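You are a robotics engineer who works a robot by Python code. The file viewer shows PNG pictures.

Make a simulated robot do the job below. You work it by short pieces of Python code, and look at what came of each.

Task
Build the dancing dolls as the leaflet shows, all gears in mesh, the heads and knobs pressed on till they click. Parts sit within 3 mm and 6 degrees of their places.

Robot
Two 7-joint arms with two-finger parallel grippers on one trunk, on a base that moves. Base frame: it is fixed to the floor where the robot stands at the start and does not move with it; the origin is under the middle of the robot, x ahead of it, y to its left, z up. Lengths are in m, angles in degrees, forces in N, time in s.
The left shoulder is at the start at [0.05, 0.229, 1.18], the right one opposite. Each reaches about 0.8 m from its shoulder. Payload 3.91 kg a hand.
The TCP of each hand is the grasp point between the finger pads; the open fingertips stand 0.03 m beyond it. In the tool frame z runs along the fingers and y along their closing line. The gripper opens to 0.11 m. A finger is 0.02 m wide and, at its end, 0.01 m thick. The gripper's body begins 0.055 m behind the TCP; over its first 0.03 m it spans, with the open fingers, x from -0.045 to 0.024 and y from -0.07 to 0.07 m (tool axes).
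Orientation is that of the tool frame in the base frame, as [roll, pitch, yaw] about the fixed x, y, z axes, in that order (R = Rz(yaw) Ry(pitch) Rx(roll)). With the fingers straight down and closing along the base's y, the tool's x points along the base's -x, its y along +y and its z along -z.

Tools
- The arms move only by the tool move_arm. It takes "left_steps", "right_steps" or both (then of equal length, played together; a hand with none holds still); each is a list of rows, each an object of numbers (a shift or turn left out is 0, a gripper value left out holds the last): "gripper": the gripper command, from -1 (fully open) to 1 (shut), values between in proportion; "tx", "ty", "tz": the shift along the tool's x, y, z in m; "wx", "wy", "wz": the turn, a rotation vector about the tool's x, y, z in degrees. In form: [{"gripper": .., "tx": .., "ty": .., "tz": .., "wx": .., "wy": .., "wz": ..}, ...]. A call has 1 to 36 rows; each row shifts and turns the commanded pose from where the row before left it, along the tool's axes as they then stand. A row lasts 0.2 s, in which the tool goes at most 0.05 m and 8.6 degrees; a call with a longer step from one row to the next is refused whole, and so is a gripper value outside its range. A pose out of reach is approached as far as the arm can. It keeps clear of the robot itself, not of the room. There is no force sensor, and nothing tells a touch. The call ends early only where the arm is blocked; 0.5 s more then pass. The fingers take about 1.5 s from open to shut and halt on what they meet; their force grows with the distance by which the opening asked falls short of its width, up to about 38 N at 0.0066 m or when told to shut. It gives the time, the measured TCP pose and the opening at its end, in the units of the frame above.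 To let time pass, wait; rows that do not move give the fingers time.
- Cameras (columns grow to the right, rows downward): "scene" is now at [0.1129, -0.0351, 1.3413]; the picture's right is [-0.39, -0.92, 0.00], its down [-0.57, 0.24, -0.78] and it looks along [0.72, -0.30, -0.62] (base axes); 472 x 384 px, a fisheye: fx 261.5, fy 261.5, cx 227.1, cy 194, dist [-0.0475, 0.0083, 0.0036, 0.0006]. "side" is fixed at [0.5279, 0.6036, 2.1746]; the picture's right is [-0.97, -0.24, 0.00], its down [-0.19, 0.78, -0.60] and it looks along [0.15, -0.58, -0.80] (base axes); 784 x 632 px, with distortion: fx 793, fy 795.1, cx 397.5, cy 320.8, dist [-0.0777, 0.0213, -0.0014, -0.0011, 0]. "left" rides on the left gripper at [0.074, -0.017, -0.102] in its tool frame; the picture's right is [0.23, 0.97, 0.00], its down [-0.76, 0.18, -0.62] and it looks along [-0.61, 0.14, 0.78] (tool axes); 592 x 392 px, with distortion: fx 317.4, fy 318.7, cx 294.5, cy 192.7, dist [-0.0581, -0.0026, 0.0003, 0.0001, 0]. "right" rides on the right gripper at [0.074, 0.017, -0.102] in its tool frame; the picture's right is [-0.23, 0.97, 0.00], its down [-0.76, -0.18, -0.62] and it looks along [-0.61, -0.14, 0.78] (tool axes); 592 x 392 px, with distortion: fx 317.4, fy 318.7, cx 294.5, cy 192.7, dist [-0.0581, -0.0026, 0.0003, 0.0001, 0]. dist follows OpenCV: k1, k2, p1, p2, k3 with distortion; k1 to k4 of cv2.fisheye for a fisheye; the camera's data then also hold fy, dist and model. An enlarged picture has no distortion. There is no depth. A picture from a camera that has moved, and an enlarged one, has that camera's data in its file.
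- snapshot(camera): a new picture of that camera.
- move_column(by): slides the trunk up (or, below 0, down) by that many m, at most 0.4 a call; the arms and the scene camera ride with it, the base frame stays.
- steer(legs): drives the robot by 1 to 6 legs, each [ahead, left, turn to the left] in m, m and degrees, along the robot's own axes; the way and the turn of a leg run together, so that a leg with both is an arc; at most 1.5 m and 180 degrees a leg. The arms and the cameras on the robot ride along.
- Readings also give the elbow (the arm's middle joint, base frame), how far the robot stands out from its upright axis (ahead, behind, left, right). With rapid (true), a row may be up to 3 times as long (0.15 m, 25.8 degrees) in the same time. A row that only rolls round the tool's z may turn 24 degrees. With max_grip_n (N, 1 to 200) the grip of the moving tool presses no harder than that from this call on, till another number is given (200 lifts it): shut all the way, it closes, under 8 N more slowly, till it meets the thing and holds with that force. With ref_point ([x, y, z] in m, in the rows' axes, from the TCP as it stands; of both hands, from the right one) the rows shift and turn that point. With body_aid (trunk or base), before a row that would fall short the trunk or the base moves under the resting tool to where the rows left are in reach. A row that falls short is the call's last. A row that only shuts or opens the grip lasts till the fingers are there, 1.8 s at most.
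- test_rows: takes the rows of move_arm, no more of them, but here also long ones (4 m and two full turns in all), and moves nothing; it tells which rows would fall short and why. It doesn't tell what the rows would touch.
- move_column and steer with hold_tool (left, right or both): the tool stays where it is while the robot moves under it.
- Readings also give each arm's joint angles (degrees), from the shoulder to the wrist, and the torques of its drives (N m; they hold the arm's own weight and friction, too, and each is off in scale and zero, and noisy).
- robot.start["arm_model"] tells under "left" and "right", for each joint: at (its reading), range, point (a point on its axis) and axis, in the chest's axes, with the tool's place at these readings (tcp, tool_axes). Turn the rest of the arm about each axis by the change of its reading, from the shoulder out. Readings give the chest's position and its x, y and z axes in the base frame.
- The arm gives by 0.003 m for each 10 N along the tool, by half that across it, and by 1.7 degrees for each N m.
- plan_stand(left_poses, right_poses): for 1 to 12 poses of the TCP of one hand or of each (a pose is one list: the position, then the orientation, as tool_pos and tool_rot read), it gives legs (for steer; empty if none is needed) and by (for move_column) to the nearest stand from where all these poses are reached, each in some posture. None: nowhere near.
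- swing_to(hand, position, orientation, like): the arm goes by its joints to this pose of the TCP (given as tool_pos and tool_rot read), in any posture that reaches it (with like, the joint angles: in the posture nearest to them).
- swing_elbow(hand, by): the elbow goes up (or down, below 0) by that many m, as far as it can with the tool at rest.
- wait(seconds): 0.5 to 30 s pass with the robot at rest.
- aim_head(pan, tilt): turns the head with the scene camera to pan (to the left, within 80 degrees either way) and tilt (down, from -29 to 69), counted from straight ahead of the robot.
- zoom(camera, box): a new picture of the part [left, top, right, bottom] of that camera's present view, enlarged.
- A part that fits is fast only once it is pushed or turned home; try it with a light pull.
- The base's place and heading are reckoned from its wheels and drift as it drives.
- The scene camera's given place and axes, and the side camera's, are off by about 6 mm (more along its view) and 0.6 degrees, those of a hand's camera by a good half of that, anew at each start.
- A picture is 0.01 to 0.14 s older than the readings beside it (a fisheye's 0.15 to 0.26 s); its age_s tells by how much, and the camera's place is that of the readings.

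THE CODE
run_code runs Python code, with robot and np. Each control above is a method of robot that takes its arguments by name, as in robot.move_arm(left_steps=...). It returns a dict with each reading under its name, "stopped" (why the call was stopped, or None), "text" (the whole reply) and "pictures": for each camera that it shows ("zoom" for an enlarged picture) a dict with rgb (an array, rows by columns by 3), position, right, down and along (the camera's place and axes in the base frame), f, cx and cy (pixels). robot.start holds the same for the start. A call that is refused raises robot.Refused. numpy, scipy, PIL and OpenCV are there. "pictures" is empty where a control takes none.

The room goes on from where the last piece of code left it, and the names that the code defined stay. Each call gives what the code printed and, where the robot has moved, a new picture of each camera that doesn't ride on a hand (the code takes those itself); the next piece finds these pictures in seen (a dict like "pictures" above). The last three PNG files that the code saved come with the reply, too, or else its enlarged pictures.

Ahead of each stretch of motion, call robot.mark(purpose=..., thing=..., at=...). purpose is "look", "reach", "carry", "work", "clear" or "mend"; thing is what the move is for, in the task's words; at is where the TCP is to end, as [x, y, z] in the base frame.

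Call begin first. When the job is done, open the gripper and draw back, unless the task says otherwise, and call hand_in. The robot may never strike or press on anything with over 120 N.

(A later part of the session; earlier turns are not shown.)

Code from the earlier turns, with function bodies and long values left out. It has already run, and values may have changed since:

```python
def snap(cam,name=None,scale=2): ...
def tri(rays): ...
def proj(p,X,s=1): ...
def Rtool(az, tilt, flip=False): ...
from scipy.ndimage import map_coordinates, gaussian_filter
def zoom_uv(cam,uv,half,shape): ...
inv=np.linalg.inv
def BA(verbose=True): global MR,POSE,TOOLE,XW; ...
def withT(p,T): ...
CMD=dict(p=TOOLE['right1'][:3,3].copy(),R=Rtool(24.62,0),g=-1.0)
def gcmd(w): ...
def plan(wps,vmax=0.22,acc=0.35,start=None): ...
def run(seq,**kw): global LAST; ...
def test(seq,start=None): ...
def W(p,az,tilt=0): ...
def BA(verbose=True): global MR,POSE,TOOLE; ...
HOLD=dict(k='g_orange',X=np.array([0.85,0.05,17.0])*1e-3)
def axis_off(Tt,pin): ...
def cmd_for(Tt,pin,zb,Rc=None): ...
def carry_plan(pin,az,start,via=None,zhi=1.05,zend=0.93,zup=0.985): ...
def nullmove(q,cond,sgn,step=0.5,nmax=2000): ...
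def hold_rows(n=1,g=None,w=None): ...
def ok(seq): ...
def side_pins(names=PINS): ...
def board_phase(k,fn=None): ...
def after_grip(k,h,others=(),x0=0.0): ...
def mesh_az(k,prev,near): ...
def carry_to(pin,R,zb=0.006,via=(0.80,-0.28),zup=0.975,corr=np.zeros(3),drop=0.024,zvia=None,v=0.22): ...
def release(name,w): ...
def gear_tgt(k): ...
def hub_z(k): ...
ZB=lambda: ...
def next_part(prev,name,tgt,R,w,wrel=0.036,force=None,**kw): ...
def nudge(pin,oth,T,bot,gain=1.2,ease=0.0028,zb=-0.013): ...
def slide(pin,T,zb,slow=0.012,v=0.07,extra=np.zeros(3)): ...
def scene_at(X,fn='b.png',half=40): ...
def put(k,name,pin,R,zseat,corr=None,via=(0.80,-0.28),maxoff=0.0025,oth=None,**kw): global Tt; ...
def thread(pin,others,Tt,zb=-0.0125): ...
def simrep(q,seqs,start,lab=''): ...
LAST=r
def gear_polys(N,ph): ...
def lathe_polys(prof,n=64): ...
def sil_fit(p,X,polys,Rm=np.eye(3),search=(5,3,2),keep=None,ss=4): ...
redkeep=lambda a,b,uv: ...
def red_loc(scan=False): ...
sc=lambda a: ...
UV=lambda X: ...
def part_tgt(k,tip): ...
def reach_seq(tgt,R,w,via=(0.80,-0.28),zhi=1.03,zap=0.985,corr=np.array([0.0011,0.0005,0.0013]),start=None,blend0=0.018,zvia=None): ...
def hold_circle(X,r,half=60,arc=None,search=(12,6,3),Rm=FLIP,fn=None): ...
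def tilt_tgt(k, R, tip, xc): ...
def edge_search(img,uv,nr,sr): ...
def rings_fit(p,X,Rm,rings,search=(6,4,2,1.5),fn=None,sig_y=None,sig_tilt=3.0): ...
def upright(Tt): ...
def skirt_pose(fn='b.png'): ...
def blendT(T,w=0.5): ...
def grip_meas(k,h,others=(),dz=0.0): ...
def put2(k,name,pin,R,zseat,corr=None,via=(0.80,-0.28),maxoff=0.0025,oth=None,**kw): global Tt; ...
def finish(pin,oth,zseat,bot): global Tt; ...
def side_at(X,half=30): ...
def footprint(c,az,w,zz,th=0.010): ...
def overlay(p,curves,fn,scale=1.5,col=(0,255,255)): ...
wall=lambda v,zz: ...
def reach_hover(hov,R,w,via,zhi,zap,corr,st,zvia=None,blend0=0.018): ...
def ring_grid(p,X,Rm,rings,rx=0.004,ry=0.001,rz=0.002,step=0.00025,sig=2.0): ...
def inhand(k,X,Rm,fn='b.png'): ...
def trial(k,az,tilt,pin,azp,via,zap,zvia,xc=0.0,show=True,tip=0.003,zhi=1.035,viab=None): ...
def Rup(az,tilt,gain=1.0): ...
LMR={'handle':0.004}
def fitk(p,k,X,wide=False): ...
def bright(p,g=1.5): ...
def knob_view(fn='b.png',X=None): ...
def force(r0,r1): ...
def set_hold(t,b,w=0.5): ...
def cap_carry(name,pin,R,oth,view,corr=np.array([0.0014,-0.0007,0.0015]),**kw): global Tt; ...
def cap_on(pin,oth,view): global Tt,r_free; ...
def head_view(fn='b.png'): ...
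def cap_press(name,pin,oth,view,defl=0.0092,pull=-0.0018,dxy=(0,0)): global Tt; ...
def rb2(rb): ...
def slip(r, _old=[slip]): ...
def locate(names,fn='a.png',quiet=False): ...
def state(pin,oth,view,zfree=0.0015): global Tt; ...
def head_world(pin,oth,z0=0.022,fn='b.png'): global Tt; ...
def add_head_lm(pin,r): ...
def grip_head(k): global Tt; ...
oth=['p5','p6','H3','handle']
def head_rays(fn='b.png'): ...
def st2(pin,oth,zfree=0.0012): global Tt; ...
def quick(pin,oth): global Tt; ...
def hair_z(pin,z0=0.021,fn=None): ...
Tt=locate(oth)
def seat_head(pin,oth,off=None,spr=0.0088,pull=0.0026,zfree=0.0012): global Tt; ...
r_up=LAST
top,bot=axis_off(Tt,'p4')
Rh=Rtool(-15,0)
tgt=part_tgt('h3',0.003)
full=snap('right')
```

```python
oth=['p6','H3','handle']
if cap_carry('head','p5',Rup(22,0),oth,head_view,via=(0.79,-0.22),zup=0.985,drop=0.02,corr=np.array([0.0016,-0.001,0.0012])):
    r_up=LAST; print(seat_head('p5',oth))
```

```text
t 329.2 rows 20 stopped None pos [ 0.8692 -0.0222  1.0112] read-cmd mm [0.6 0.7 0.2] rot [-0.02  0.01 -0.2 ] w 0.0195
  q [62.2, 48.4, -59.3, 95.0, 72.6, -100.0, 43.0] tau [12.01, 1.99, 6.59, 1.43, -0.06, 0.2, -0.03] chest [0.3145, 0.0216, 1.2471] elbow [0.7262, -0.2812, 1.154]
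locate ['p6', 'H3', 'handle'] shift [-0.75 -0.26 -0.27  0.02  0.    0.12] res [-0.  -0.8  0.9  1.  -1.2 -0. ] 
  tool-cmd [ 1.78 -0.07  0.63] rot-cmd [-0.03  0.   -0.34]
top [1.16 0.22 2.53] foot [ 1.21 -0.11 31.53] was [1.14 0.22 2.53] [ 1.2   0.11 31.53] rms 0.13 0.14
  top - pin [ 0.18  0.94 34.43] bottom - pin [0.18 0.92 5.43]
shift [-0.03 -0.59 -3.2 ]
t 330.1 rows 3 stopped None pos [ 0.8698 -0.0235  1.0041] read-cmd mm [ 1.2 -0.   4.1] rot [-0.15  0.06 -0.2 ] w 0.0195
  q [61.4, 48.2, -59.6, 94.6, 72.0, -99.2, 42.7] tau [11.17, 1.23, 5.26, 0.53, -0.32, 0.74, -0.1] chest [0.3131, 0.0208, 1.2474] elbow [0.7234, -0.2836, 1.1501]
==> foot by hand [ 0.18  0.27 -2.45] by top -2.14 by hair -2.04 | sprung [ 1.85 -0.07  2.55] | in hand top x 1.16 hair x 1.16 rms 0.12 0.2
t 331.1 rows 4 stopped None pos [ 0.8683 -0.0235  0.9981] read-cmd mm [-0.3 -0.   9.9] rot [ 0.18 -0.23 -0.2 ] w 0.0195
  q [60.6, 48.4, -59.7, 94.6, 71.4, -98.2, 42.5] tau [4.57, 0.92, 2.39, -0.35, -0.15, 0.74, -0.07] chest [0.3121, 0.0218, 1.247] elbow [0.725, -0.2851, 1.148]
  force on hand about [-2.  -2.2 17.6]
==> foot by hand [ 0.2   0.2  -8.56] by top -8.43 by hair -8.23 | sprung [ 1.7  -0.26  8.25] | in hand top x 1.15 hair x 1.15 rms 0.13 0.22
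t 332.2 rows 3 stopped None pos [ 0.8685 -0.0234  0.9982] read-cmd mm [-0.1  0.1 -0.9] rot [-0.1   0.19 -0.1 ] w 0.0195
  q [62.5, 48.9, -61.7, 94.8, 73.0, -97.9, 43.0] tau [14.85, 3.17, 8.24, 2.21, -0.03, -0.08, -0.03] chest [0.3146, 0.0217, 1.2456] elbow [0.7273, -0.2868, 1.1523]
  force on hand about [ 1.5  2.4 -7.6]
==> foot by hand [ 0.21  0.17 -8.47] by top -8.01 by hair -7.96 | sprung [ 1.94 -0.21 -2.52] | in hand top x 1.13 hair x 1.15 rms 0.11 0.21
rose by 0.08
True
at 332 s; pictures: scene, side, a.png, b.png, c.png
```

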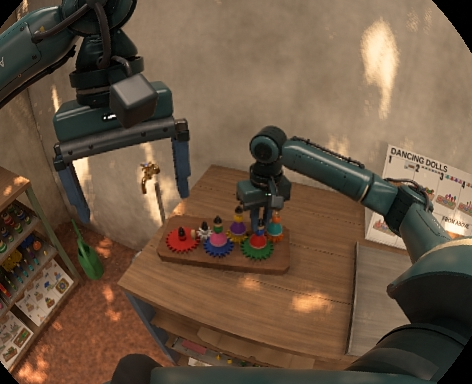

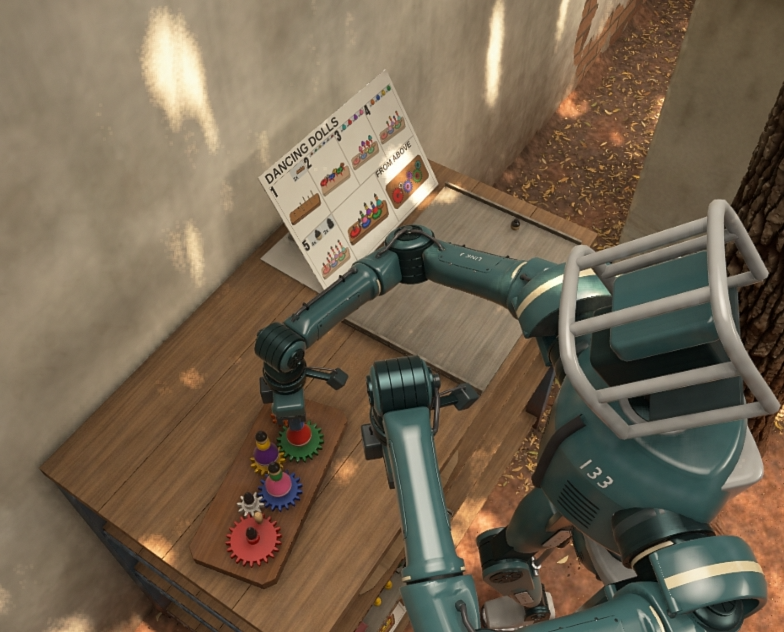

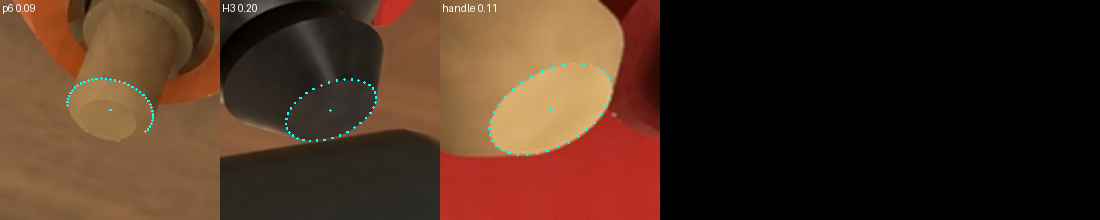

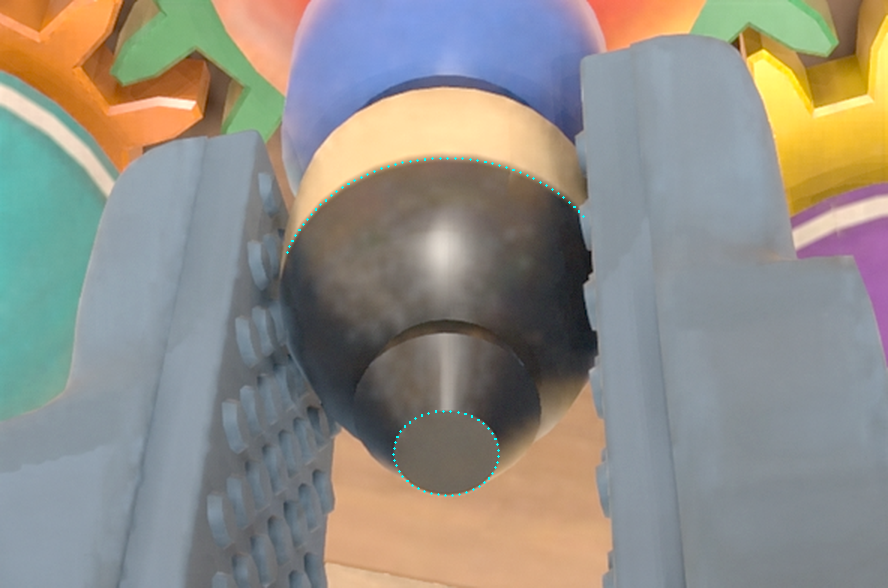

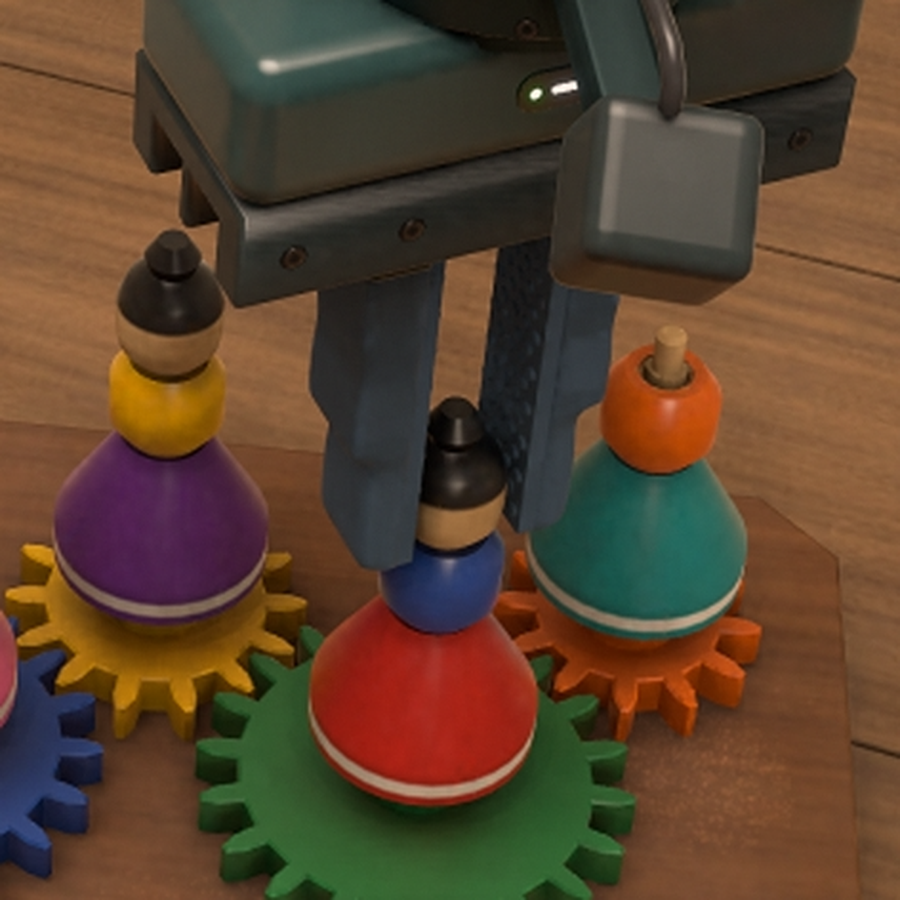

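```python
Rh=Rtool(-75,0); tgt=part_tgt('h4',0.003)
test([W(CMD['p']+[0,0,0.047],22),W([0.77,-0.36,1.035],-30),W([*tgt[:2],0.985],-75),W(tgt,-75),W([*tgt[:2],0.97],-75),W([0.79,-0.36,1.04],-35),W([0.913,-0.07,1.045],0),W([0.913,-0.07,0.99],0)])
next_part('head','head',tgt,Rh,0.035,wrel=0.035,via=(0.77,-0.36),zhi=1.045,zvia=1.035,zap=0.985,corr=np.array([0.002,-0.0015,0.0006]))
grip_head('h4'); snap('right','c.png')
```

```text
8 every row is in reach
t 332.8 rows 1 stopped None pos [ 0.8701 -0.0231  1.0005] read-cmd mm [1.5 0.4 1.4] rot [ 0.03  0.14 -0.1 ] w 0.0345
  q [62.7, 48.9, -61.5, 94.7, 73.1, -98.2, 43.0] tau [11.59, 1.71, 6.23, 1.06, -0.02, 0.11, -0.04] chest [0.3142, 0.0217, 1.2461] elbow [0.7252, -0.2866, 1.1528]
t 338.9 rows 26 stopped None pos [ 0.571  -0.6618  0.9002] read-cmd mm [1.9 0.9 0. ] rot [ 0.17  0.15 -0.2 ] w 0.0197
  q [79.0, 124.8, -126.9, 66.0, 119.5, -52.7, 28.6] tau [-7.15, 2.87, 4.44, -3.25, 0.0, 0.1, -0.05] chest [0.3135, 0.0223, 1.2449] elbow [0.416, -0.4746, 1.2664]
tool-cmd [2.   1.27 0.4 ]
expected top [-2.69 -0.71  3.79]
top [-2.8  -0.    3.79] foot [-2.92  0.03 32.79] was [-2.69  0.1   3.79] [-2.8   0.11 32.79] rms 0.08 0.12
by size [-2.64  0.05  3.59] 0.07
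top [-2.72  0.02  3.69] foot [-2.88  0.04 32.69] was [-2.72  0.03  3.69] [-2.83  0.04 32.69] rms 0.07 0.12
at 339 s; pictures: scene, side, b.png, c.png
```

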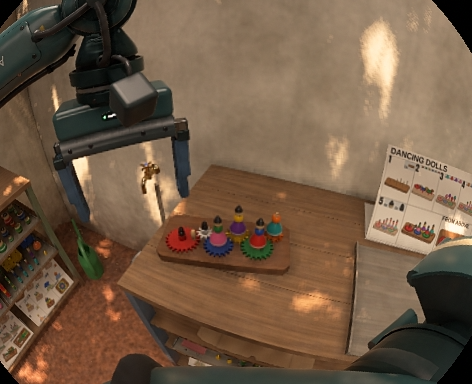

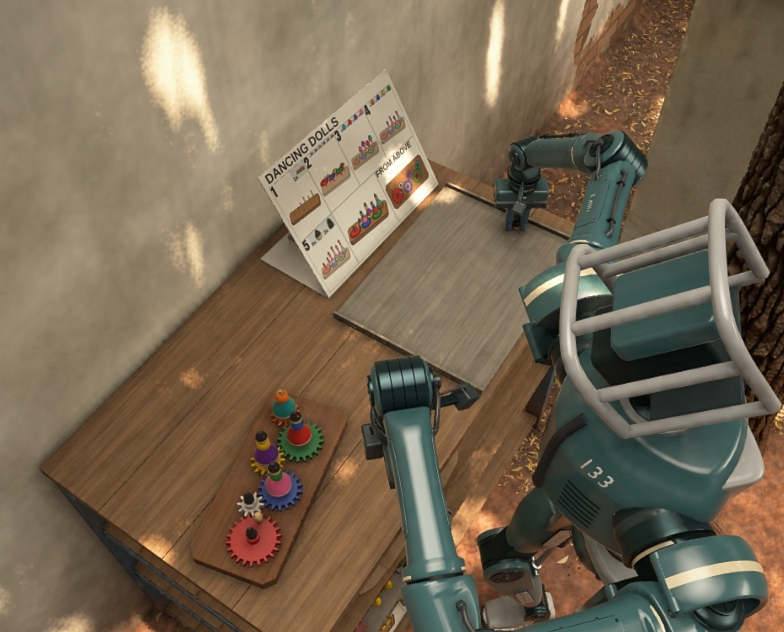

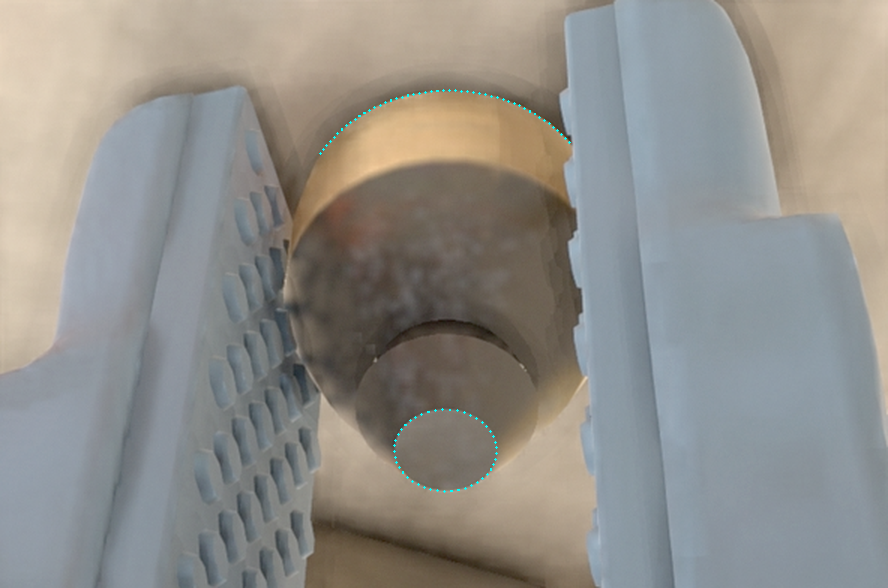

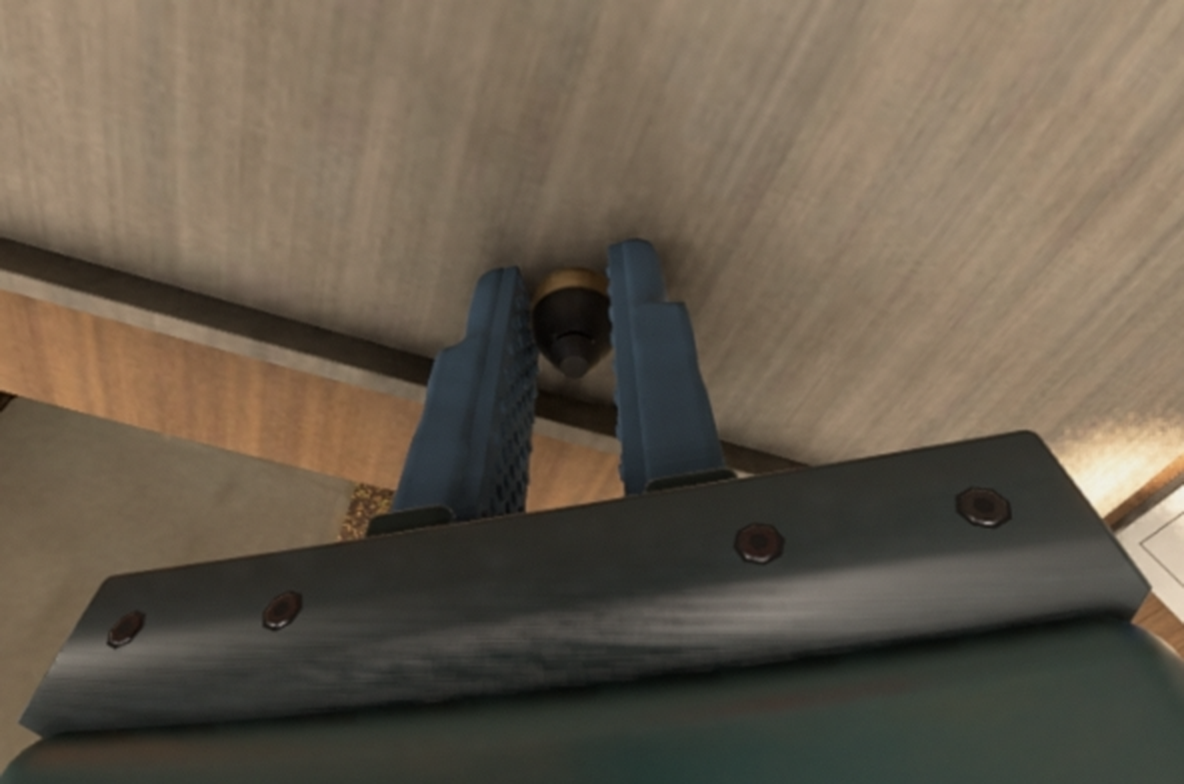

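```python
oth=['H5','H4']
if cap_carry('head','p6',Rup(0,0),oth,head_view,via=(0.80,-0.36),zup=0.975,drop=0.02,corr=np.array([0.0016,-0.0006,0.0012])):
    r_up=LAST; print(seat_head('p6',oth))
```

```text
t 343.8 rows 24 stopped None pos [ 0.9113 -0.071   1.0139] read-cmd mm [ 2.3 -1.2  1.7] rot [ 0.43  0.09 -0.2 ] w 0.0197
  q [62.4, 51.8, -56.8, 87.4, 73.0, -99.6, 54.0] tau [12.12, 2.76, 6.34, 1.51, -0.07, 0.2, -0.04] chest [0.3128, 0.021, 1.2441] elbow [0.7191, -0.2992, 1.1603]
locate ['H5', 'H4'] shift [-0.99 -0.35 -1.   -0.02 -0.01  0.05] res [-0.  -0.4 -0.   0.8] 
  tool-cmd [ 2.56 -1.7   1.66] rot-cmd [ 0.42  0.03 -0.25]
top [-2.69  0.02  3.69] foot [-2.86  0.02 32.69] was [-2.72  0.02  3.69] [-2.83  0.03 32.69] rms 0.09 0.17
  top - pin [ 0.96 -1.09 35.46] bottom - pin [ 0.94 -0.87  6.46]
shift [-0.48  0.55 -3.2 ]
t 344.7 rows 3 stopped None pos [ 0.9098 -0.0698  1.005 ] read-cmd mm [ 1.3 -0.6  3.8] rot [ 0.23 -0.21 -0.1 ] w 0.0197
  q [61.4, 51.8, -57.0, 87.4, 72.4, -98.4, 54.1] tau [9.81, 2.44, 5.18, 1.37, 0.02, 0.44, -0.02] chest [0.3129, 0.0215, 1.2448] elbow [0.7209, -0.3017, 1.1571]
==> foot by hand [-0.15 -0.23 -1.95] by top -2.84 by hair -2.39 | sprung [ 1.83 -1.57  3.04] | in hand top x -2.15 hair x -2.59 rms 0.28 0.47
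t 345.7 rows 4 stopped None pos [ 0.9098 -0.0706  0.999 ] read-cmd mm [ 1.3 -1.4  9.6] rot [ 0.43 -0.61 -0.3 ] w 0.0197
  q [60.6, 51.8, -57.0, 87.5, 71.8, -97.4, 54.1] tau [3.48, 1.1, 1.52, 0.28, 0.2, 0.53, -0.01] chest [0.3122, 0.0221, 1.2439] elbow [0.7206, -0.3007, 1.1554]
  force on hand about [ 0.5 -1.5 18.1]
==> foot by hand [ 0.07 -0.15 -7.86] by top -8.76 by hair -8.15 | sprung [ 1.78 -1.58  8.91] | in hand top x -2.16 hair x -2.6 rms 0.28 0.37
t 346.7 rows 3 stopped None pos [ 0.9095 -0.0706  0.9992] read-cmd mm [ 1.  -1.4 -1.7] rot [ 0.23 -0.01 -0.4 ] w 0.0197
  q [60.9, 51.7, -57.0, 87.6, 72.1, -98.2, 54.3] tau [14.52, 2.0, 8.14, 2.34, 0.39, 0.14, -0.05] chest [0.3145, 0.0197, 1.2437] elbow [0.7206, -0.3007, 1.1554]
  force on hand about [ 1.1 -1.6 -5.6]
==> foot by hand [-0.22 -0.25 -7.64] by top -8.47 by hair -8.1 | sprung [ 1.88 -1.55 -2.34] | in hand top x -2.16 hair x -2.6 rms 0.3 0.4
rose by 0.26
True
at 347 s; pictures: scene, side, a.png, b.png, c.png
```

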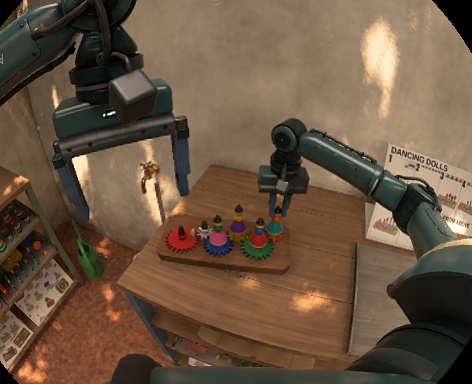

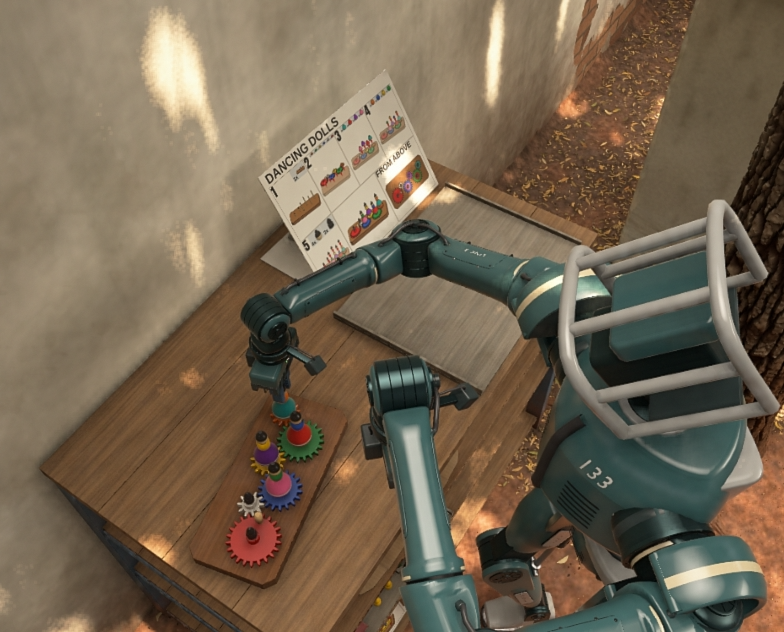

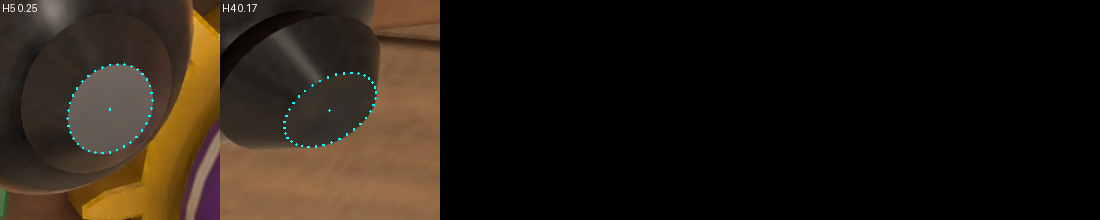

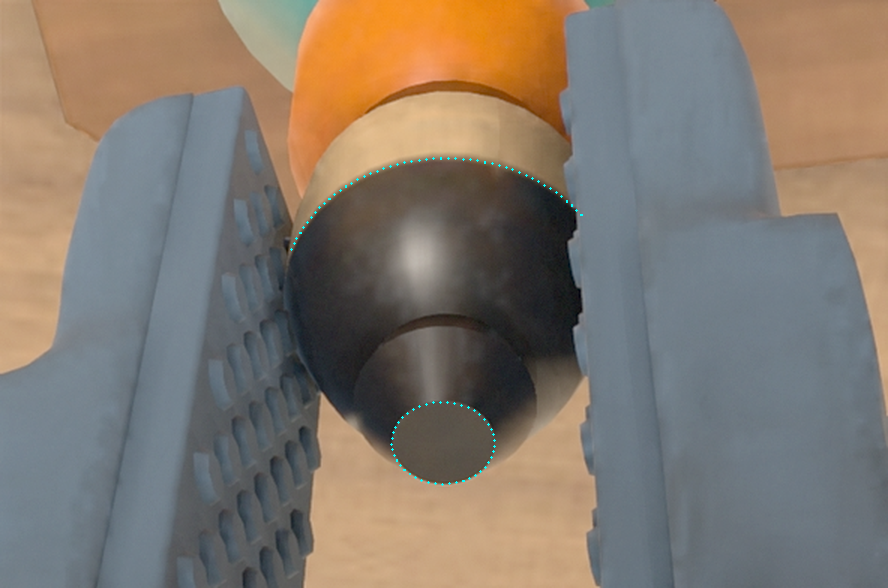

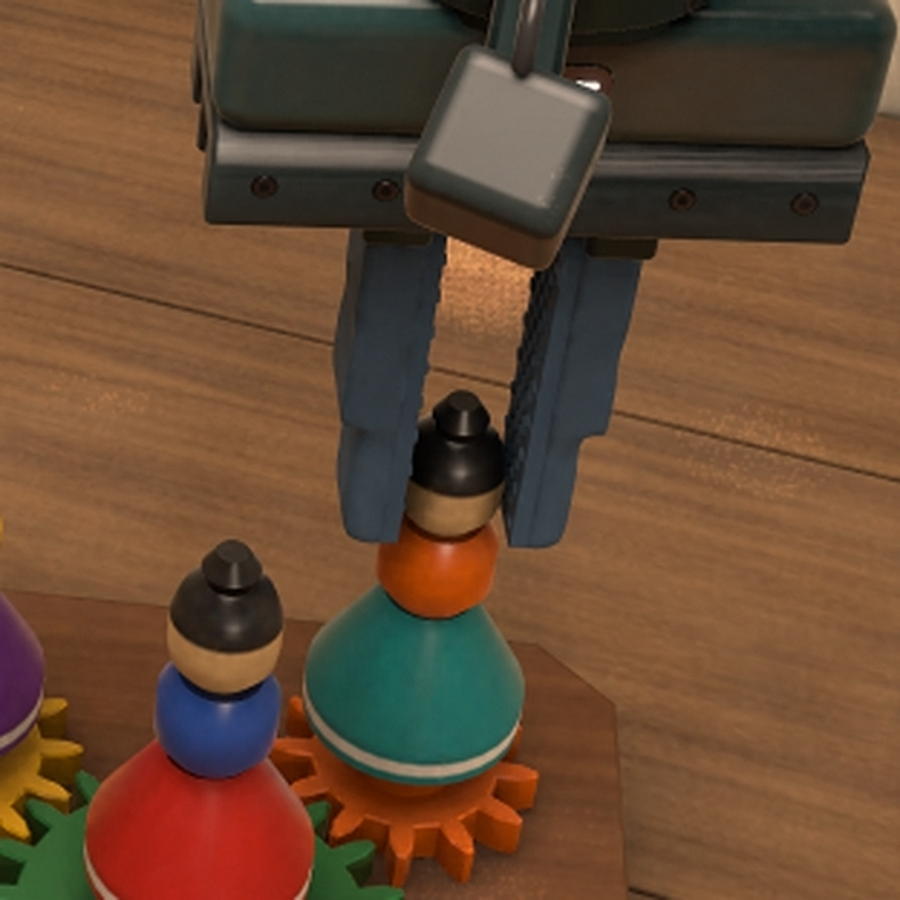

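```python
XW['H6']=XW['p6']+[0,0,0.021]; LMR['H6']=0.003
tgt=XW['p2']+[0,0,-0.008+0.002+0.030]; Rk=Rtool(10,0); e=tgt-[0.0016,-0.0009,0.0014]
st=dict(CMD,g=gcmd(0.033))
seq=plan([dict(p=[*CMD['p'][:2],1.052],blend=0.018,v=0.15,R=CMD['R']),dict(p=[*e[:2],1.052],R=Rk,blend=0.02),dict(p=e+[0,0,0.03],v=0.12),dict(p=e,v=0.06)],start=st); assert ok(seq)
print(min(s['p'][2] for s in seq if abs(s['p'][1]-XW['p4'][1])<0.045))
release('head',0.033)
robot.mark(purpose='reach',thing='knob',at=[float(a) for a in tgt])
run(seq+[dict(seq[-1],g=1.0)]); r_up=LAST
oth=['H3','H4','handle']; Tt=locate(oth); snap('right','c.png')
Rm=Tt[:3,:3].T; HOLD.clear(); HOLD.update(k='k1',X=(inv(Tt)@np.r_[XW['p2']+[0,0,0.0192],1])[:3],h=0.0261,ax=-Rm[:,2],Rm=Rm.copy())
def knob_z(pin,oth,fn='b.png'):
    global Tt
    Tt=locate(oth,quiet=True,fn=None); t,b,rt,rb=knob_view(fn); o=[]
    for r in (rt,rb):
        Xq,res=tri([(XW[pin],np.array([0,0,1.])),((Tt@np.r_[r[0],1])[:3],Tt[:3,:3]@r[1])]); o.append(Xq[2]-XW[pin][2])
    print('==> tool z',round((Tt[2,3]-XW[pin][2])*1e3,2),'tip',round(o[0]*1e3,2),'rim',round(o[1]*1e3,2),'sprung',np.round((Tt[:3,3]-CMD['p']-[0,0,0.0012])*1e3,2),'J1',LAST['right_joint torques'][0]); return Tt[2,3]
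z00=knob_z('p2',oth)
```

```text
1.052
t 347.4 rows 1 stopped None pos [ 0.9095 -0.0692  1.0015] read-cmd mm [1.  0.  0.6] rot [0.23 0.19 0.3 ] w 0.0336
  q [61.1, 51.6, -56.9, 87.7, 72.3, -98.6, 53.9] tau [11.47, 3.38, 6.18, 1.62, -0.07, 0.15, 0.0] chest [0.3141, 0.0199, 1.244] elbow [0.72, -0.299, 1.152]
t 351.6 rows 17 stopped None pos [0.9134 0.115  0.9443] read-cmd mm [ 0.9 -1.7  1. ] rot [ 0.1   0.02 -0.1 ] w 0.0164
  q [66.5, 20.2, -65.9, 59.6, 63.3, -91.4, 49.1] tau [16.56, -1.61, 5.41, 2.24, 0.07, 0.53, -0.06] chest [0.3135, 0.0213, 1.2469] elbow [0.7409, -0.1306, 1.1349]
locate ['H3', 'handle'] shift [ 0.3   0.43 -0.17 -0.01 -0.01  0.01] res [-0.1 -0.1  0.2  0. ] 
  tool-cmd [ 0.94 -1.01  0.68] rot-cmd [ 0.13  0.01 -0.13]
tip [-0.47  0.13  4.08] foot [-0.62  0.06 30.18] was [-0.67 -0.01  4.08] [-0.67 -0.07 30.18] rms 0.09 0.13
==> tool z 23.28 tip 18.89 rim -7.04 sprung [ 0.94 -1.01 -0.52] J1 16.56
at 352 s; pictures: scene, side, a.png, c.png, b.png
```

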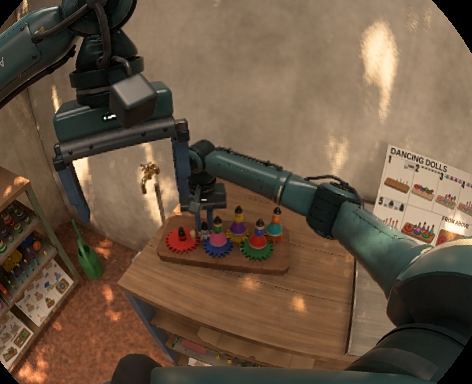

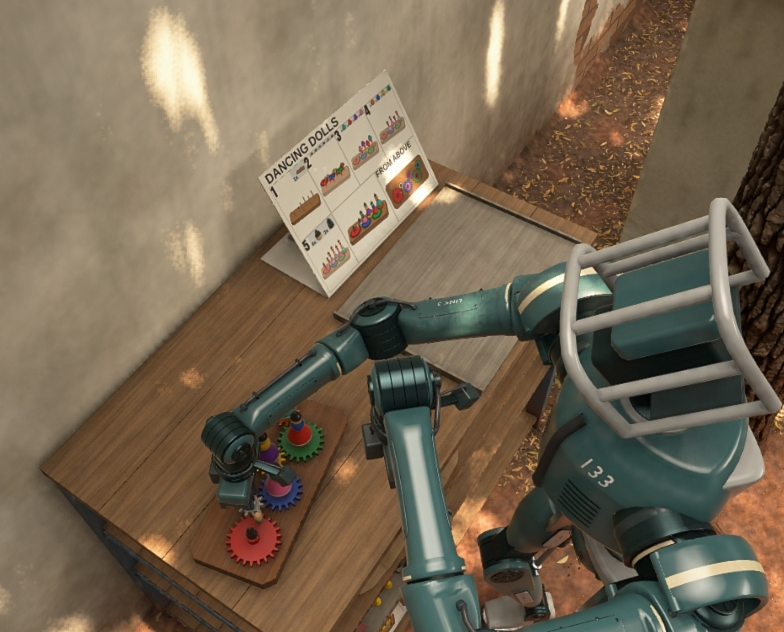

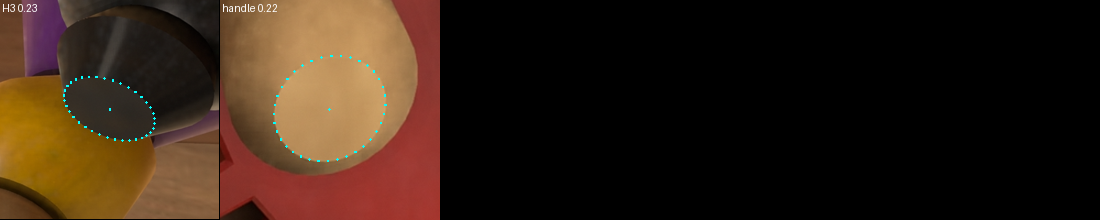

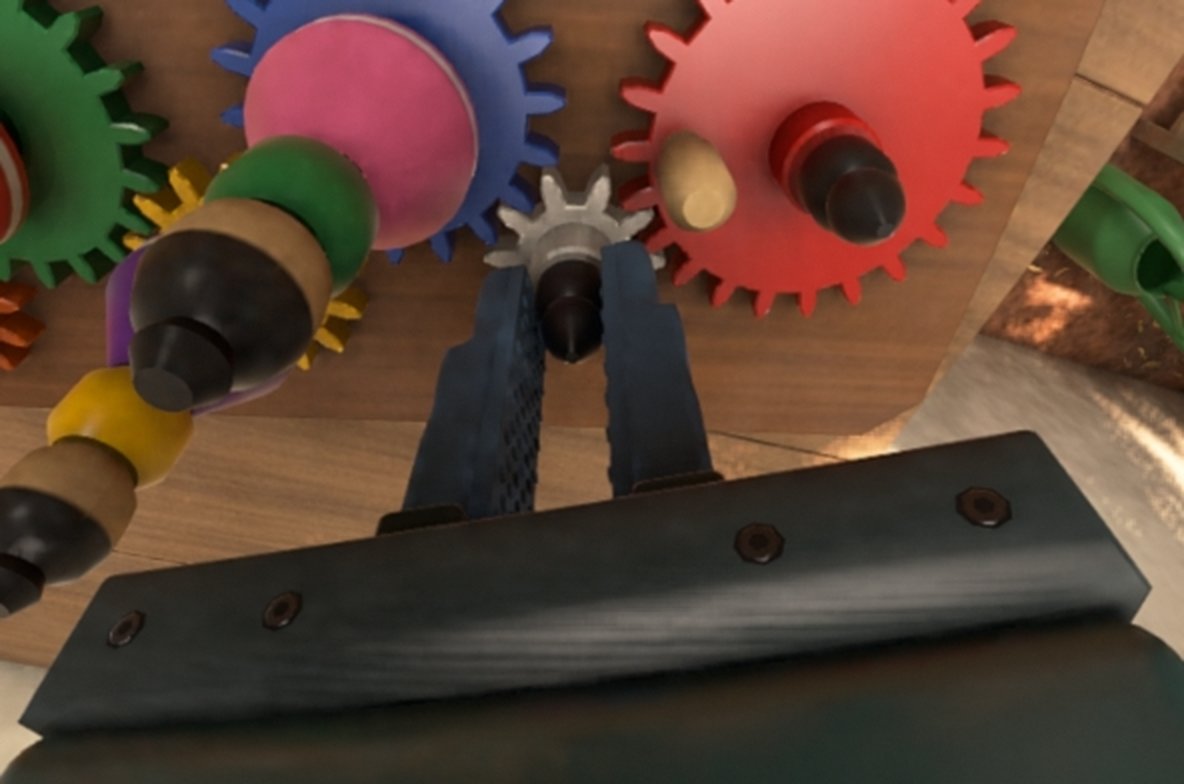

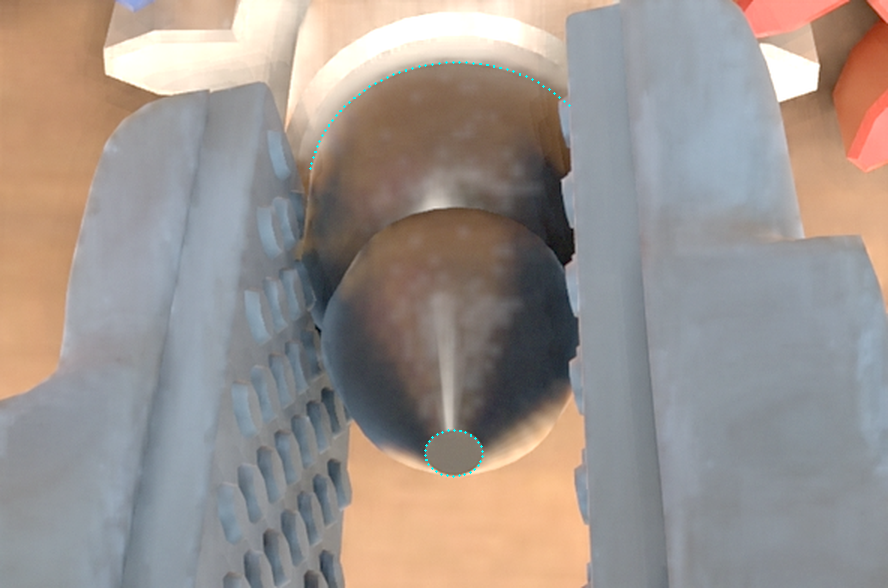

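```python
robot.mark(purpose='work',thing='knob',at=[float(a) for a in Tt[:3,3]])
run(plan([dict(p=np.r_[CMD['p'][:2],z00-0.0012-0.0103],v=0.02)])); force(r_up,LAST); zp=knob_z('p2',oth)
```

```text
t 352.5 rows 4 stopped None pos [0.9134 0.1151 0.9442] read-cmd mm [ 0.9 -1.6 11.8] rot [ 0.21 -0.06 -0.1 ] w 0.0164
  q [66.5, 19.8, -65.8, 58.8, 63.1, -91.2, 48.6] tau [7.48, -2.33, 2.41, -0.07, -0.24, 1.98, -0.11] chest [0.3115, 0.0224, 1.2477] elbow [0.7408, -0.133, 1.1354]
  force on hand about [-5.2 -5.6 20.3]
tip [-0.53  0.14  4.08] foot [-0.59  0.04 30.18] was [-0.67 -0.01  4.08] [-0.67 -0.07 30.18] rms 0.1 0.14
==> tool z 23.69 tip 18.74 rim -7.42 sprung [ 0.51 -0.5  10.71] J1 7.48
at 353 s; pictures: scene, side, b.png
```

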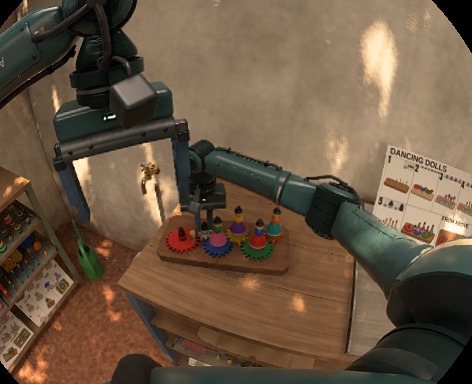

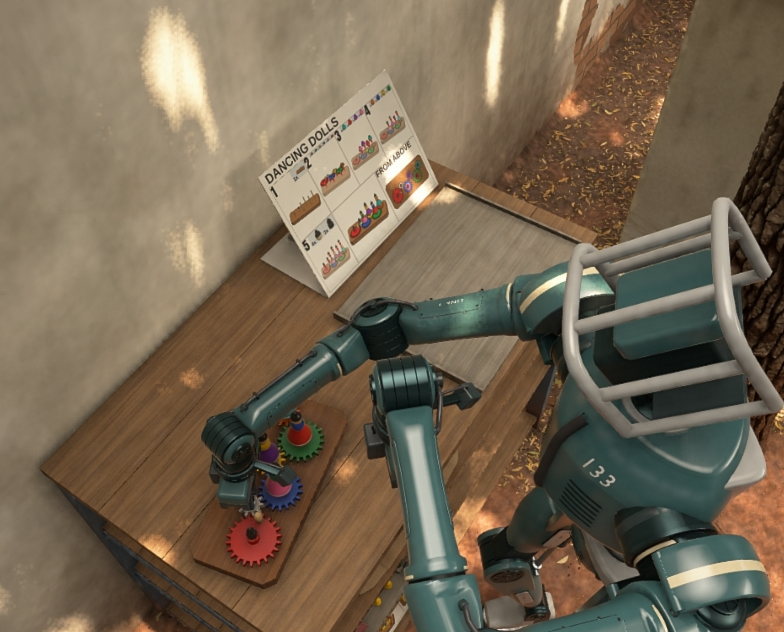

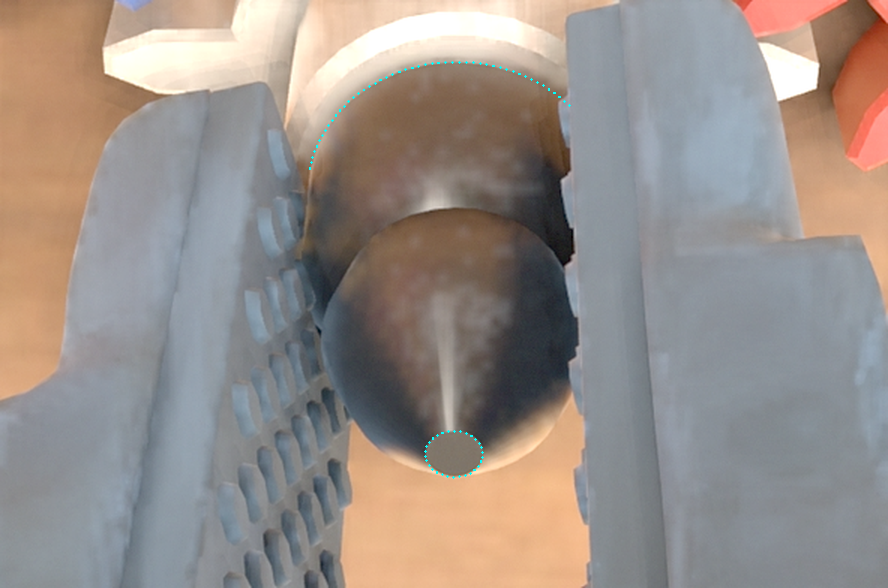

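```python
def hub_gap():
    full=snap('right'); B=HOLD['X']+HOLD['ax']*HOLD['h']; Rm=HOLD['Rm']
    pk=withT(zoom_uv('right',proj(withT(full,MR),B+[0.008,0,0])[0],40,full['rgb'].shape),MR)
    uv=proj(pk,np.array([B+[x,0,0] for x in np.arange(0.007,0.0145,0.00002)])); g=gaussian_filter(pk['rgb'].astype(float).mean(2),0.8)
    pr=np.mean([map_coordinates(g,[uv[:,1],uv[:,0]+du],order=1) for du in (-4,0,4)],0); return pr
def shift_of(p0,p1,i0=150):
    a=np.gradient(p0)[i0:]; c=[np.dot(a[60:-5],np.roll(np.gradient(p1),-s)[i0:][60:-5]) for s in range(-40,60)]; return (np.argmax(c)-40)*0.02
G0=hub_gap(); zr=LAST['right_tool_pos'][2]
run(plan([dict(p=np.r_[CMD['p'][:2],z00-0.0012+0.0034],v=0.025)])); force(r_up,LAST); knob_z('p2',oth,'a.png'); s_=shift_of(G0,hub_gap()); print('hub moved in the picture by mm',s_)
for i in range(2):
    if s_>0.2: break
    run(plan([dict(p=CMD['p']+[0,0,0.0011],v=0.02)])); force(r_up,LAST); knob_z('p2',oth,'b.png'); s_=shift_of(G0,hub_gap()); print('hub moved in the picture by mm',s_)
```

```text
t 353.6 rows 4 stopped None pos [0.9135 0.1151 0.9442] read-cmd mm [ 1.  -1.6 -1.9] rot [-0.05  0.3  -0.  ] w 0.0164
  q [66.4, 20.1, -65.6, 59.5, 63.3, -91.7, 48.9] tau [20.35, -0.43, 7.59, 3.64, -0.15, 0.47, -0.05] chest [0.3149, 0.023, 1.2461] elbow [0.7408, -0.1327, 1.1348]
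  force on hand about [ 0.5  2.2 -8.5]
tip [-0.52  0.15  4.08] foot [-0.71  0.04 30.18] was [-0.67 -0.01  4.08] [-0.67 -0.07 30.18] rms 0.07 0.12
==> tool z 23.22 tip 18.92 rim -7.06 sprung [ 0.99 -0.93 -3.47] J1 20.35
hub moved in the picture by mm -0.1
t 354.0 rows 1 stopped None pos [0.9138 0.116  0.9486] read-cmd mm [ 1.3 -0.7  1.4] rot [-0.03  0.2  -0.  ] w 0.0164
  q [66.7, 20.0, -65.5, 59.5, 63.3, -92.0, 48.9] tau [18.43, -1.17, 6.45, 2.27, -0.14, 0.78, -0.09] chest [0.3144, 0.0229, 1.2464] elbow [0.7415, -0.1334, 1.1367]
  force on hand about [-2.  -0.2 -2.6]
tip [-0.51  0.14  4.08] foot [-0.71  0.03 30.18] was [-0.67 -0.01  4.08] [-0.67 -0.07 30.18] rms 0.08 0.14
==> tool z 27.16 tip 23.13 rim -2.7 sprung [ 1.21 -0.59 -0.63] J1 18.43
hub moved in the picture by mm 0.34
at 354 s; pictures: scene, side, a.png, b.png
```

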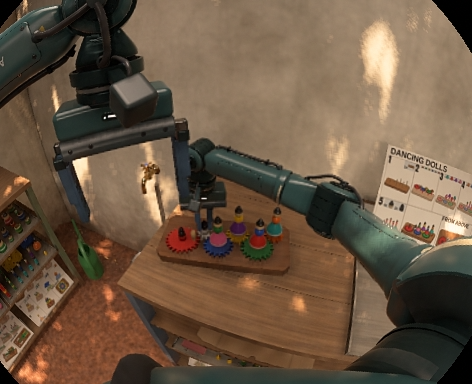

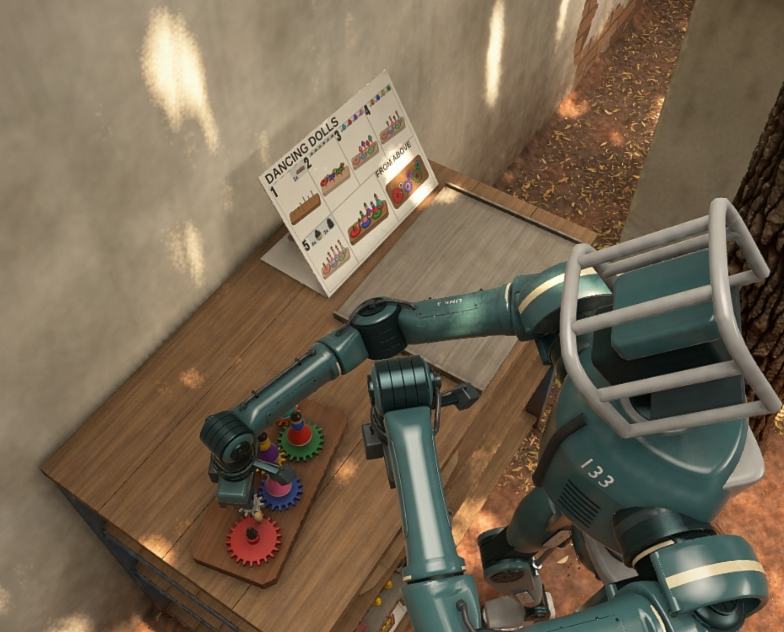

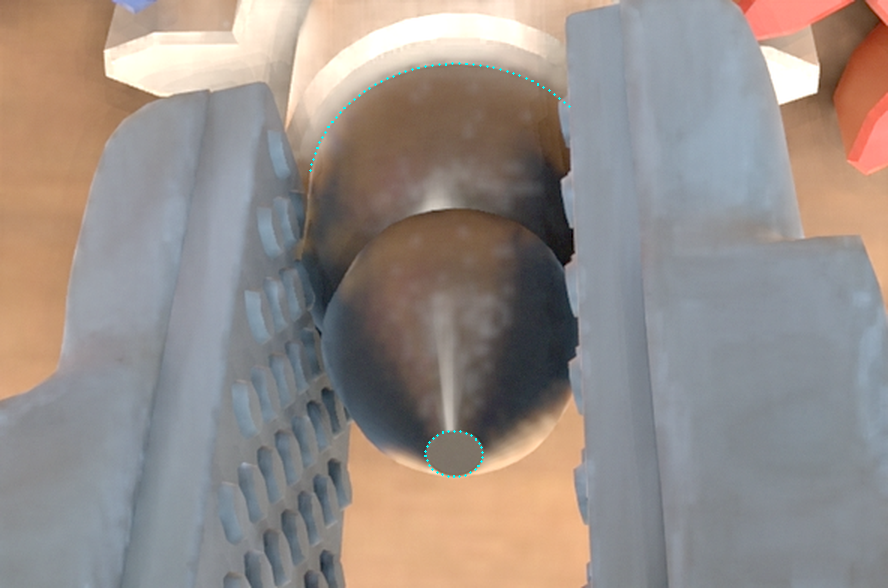

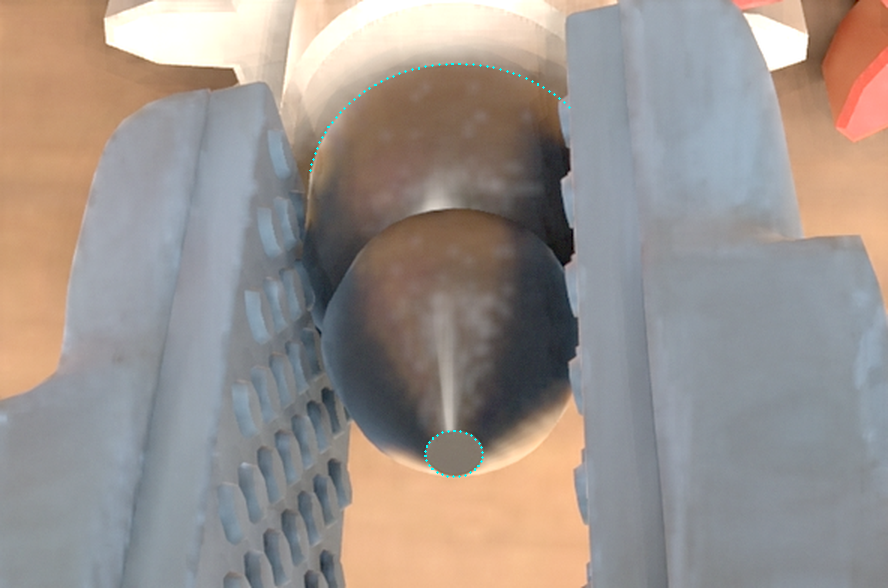

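```python
HOLD['X']=np.array([-0.00052,0.0001,0.00415]); HOLD['h']=0.027
run(plan([dict(p=CMD['p']+[0,0,0.0075],v=0.03)])); r_up=LAST
knob_z('p2',oth,'a.png'); top,bot=axis_off(Tt,'p2'); assert bot[2]>0.002 and np.linalg.norm(bot[:2])<0.002
T=Tt.copy(); T[:2,3]=CMD['p'][:2]+0.6*(Tt[:2,3]-CMD['p'][:2])+0.4*np.array([0.0011,-0.0009]); T[2,3]=CMD['p'][2]+0.0012
a=cmd_for(T,'p2',0.0022); b=cmd_for(T,'p2',-0.005); print(np.round((a-CMD['p'])*1e3,2))
run(plan([dict(p=a,v=0.02,blend=0.0005),dict(p=b,v=0.025)])); knob_z('p2',oth,'a.png'); top,bot=axis_off(Tt,'p2')
if bot[2]<-0.002:
    run(plan([dict(p=np.r_[CMD['p'][:2],z00-0.0012-0.009],v=0.018)])); force(r_up,LAST); knob_z('p2',oth,'a.png'); print('hub vs first seat',shift_of(G0,hub_gap()))
    run(plan([dict(p=np.r_[CMD['p'][:2],z00-0.0012+0.0026],v=0.025)])); force(r_up,LAST); knob_z('p2',oth,'b.png'); print('hub vs first seat',shift_of(G0,hub_gap()))
```

```text
t 354.9 rows 2 stopped None pos [0.9136 0.1161 0.9561] read-cmd mm [ 1.1 -0.6  1.4] rot [ 0.23 -0.16  0.  ] w 0.0164
  q [67.3, 20.4, -65.1, 60.3, 63.5, -92.8, 49.1] tau [16.28, -0.7, 5.59, 1.83, 0.09, 0.05, -0.09] chest [0.3144, 0.023, 1.2463] elbow [0.7442, -0.1342, 1.1413]
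tip [-0.56  0.14  4.15] foot [-1.23 -0.12 31.15] was [-0.52  0.1   4.15] [-0.51  0.04 31.15] rms 0.07 0.19
==> tool z 35.57 tip 32.56 rim 7.07 sprung [ 1.99 -0.28  0.28] J1 16.28
  top - pin [ 0.89  0.83 31.42] bottom - pin [0.94 0.9  4.42]
[-0.58 -0.66 -1.94]
t 355.8 rows 3 stopped None pos [0.9122 0.1147 0.9464] read-cmd mm [ 0.3 -1.3  0.8] rot [ 0.21 -0.06  0.  ] w 0.0164
  q [66.4, 20.4, -65.2, 60.0, 63.1, -91.8, 48.9] tau [15.3, 0.52, 5.19, 1.39, -0.34, -0.01, -0.07] chest [0.3146, 0.0233, 1.2463] elbow [0.7437, -0.1347, 1.1356]
tip [-0.57  0.14  4.15] foot [-0.66  0.3  31.15] was [-0.52  0.1   4.15] [-0.51  0.04 31.15] rms 0.07 1.14
==> tool z 25.99 tip 21.95 rim -4.95 sprung [ 1.71 -0.68 -0.16] J1 15.3
  top - pin [ 0.02 -0.23 21.84] bottom - pin [ 0.04 -0.16 -5.16]
t 356.7 rows 4 stopped None pos [0.9121 0.1141 0.944 ] read-cmd mm [ 0.2 -1.9 10.3] rot [ 0.35 -0.24  0.  ] w 0.0164
  q [66.1, 20.0, -65.2, 59.4, 62.7, -91.2, 48.7] tau [6.96, -0.52, 1.76, -0.47, -0.3, 0.83, -0.09] chest [0.3109, 0.0213, 1.2473] elbow [0.7448, -0.1333, 1.1335]
  force on hand about [-2.9 -2.6 19.2]
tip [-0.6   0.13  4.15] foot [-1.11 -0.12 31.15] was [-0.52  0.1   4.15] [-0.51  0.04 31.15] rms 0.08 0.14
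==> tool z 23.39 tip 17.11 rim -9.34 sprung [-0.08 -1.26  9.11] J1 6.96
hub vs first seat -0.66
t 357.6 rows 3 stopped None pos [0.9122 0.1142 0.944 ] read-cmd mm [ 0.3 -1.8 -1.3] rot [ 0.1   0.02 -0.1 ] w 0.0164
  q [66.1, 20.2, -65.1, 60.0, 62.8, -91.8, 48.9] tau [18.53, 0.8, 6.82, 2.4, -0.11, -0.05, -0.06] chest [0.3142, 0.0223, 1.2461] elbow [0.7413, -0.1325, 1.1336]
  force on hand about [-0.1  2.5 -5.2]
tip [-0.59  0.05  4.15] foot [-1.16 -0.1  31.15] was [-0.52  0.1   4.15] [-0.51  0.04 31.15] rms 0.11 0.12
==> tool z 23.19 tip 18.92 rim -7.16 sprung [ 1.53 -0.39 -2.69] J1 18.53
hub vs first seat -0.68
at 358 s; pictures: scene, side, a.png, b.png
```

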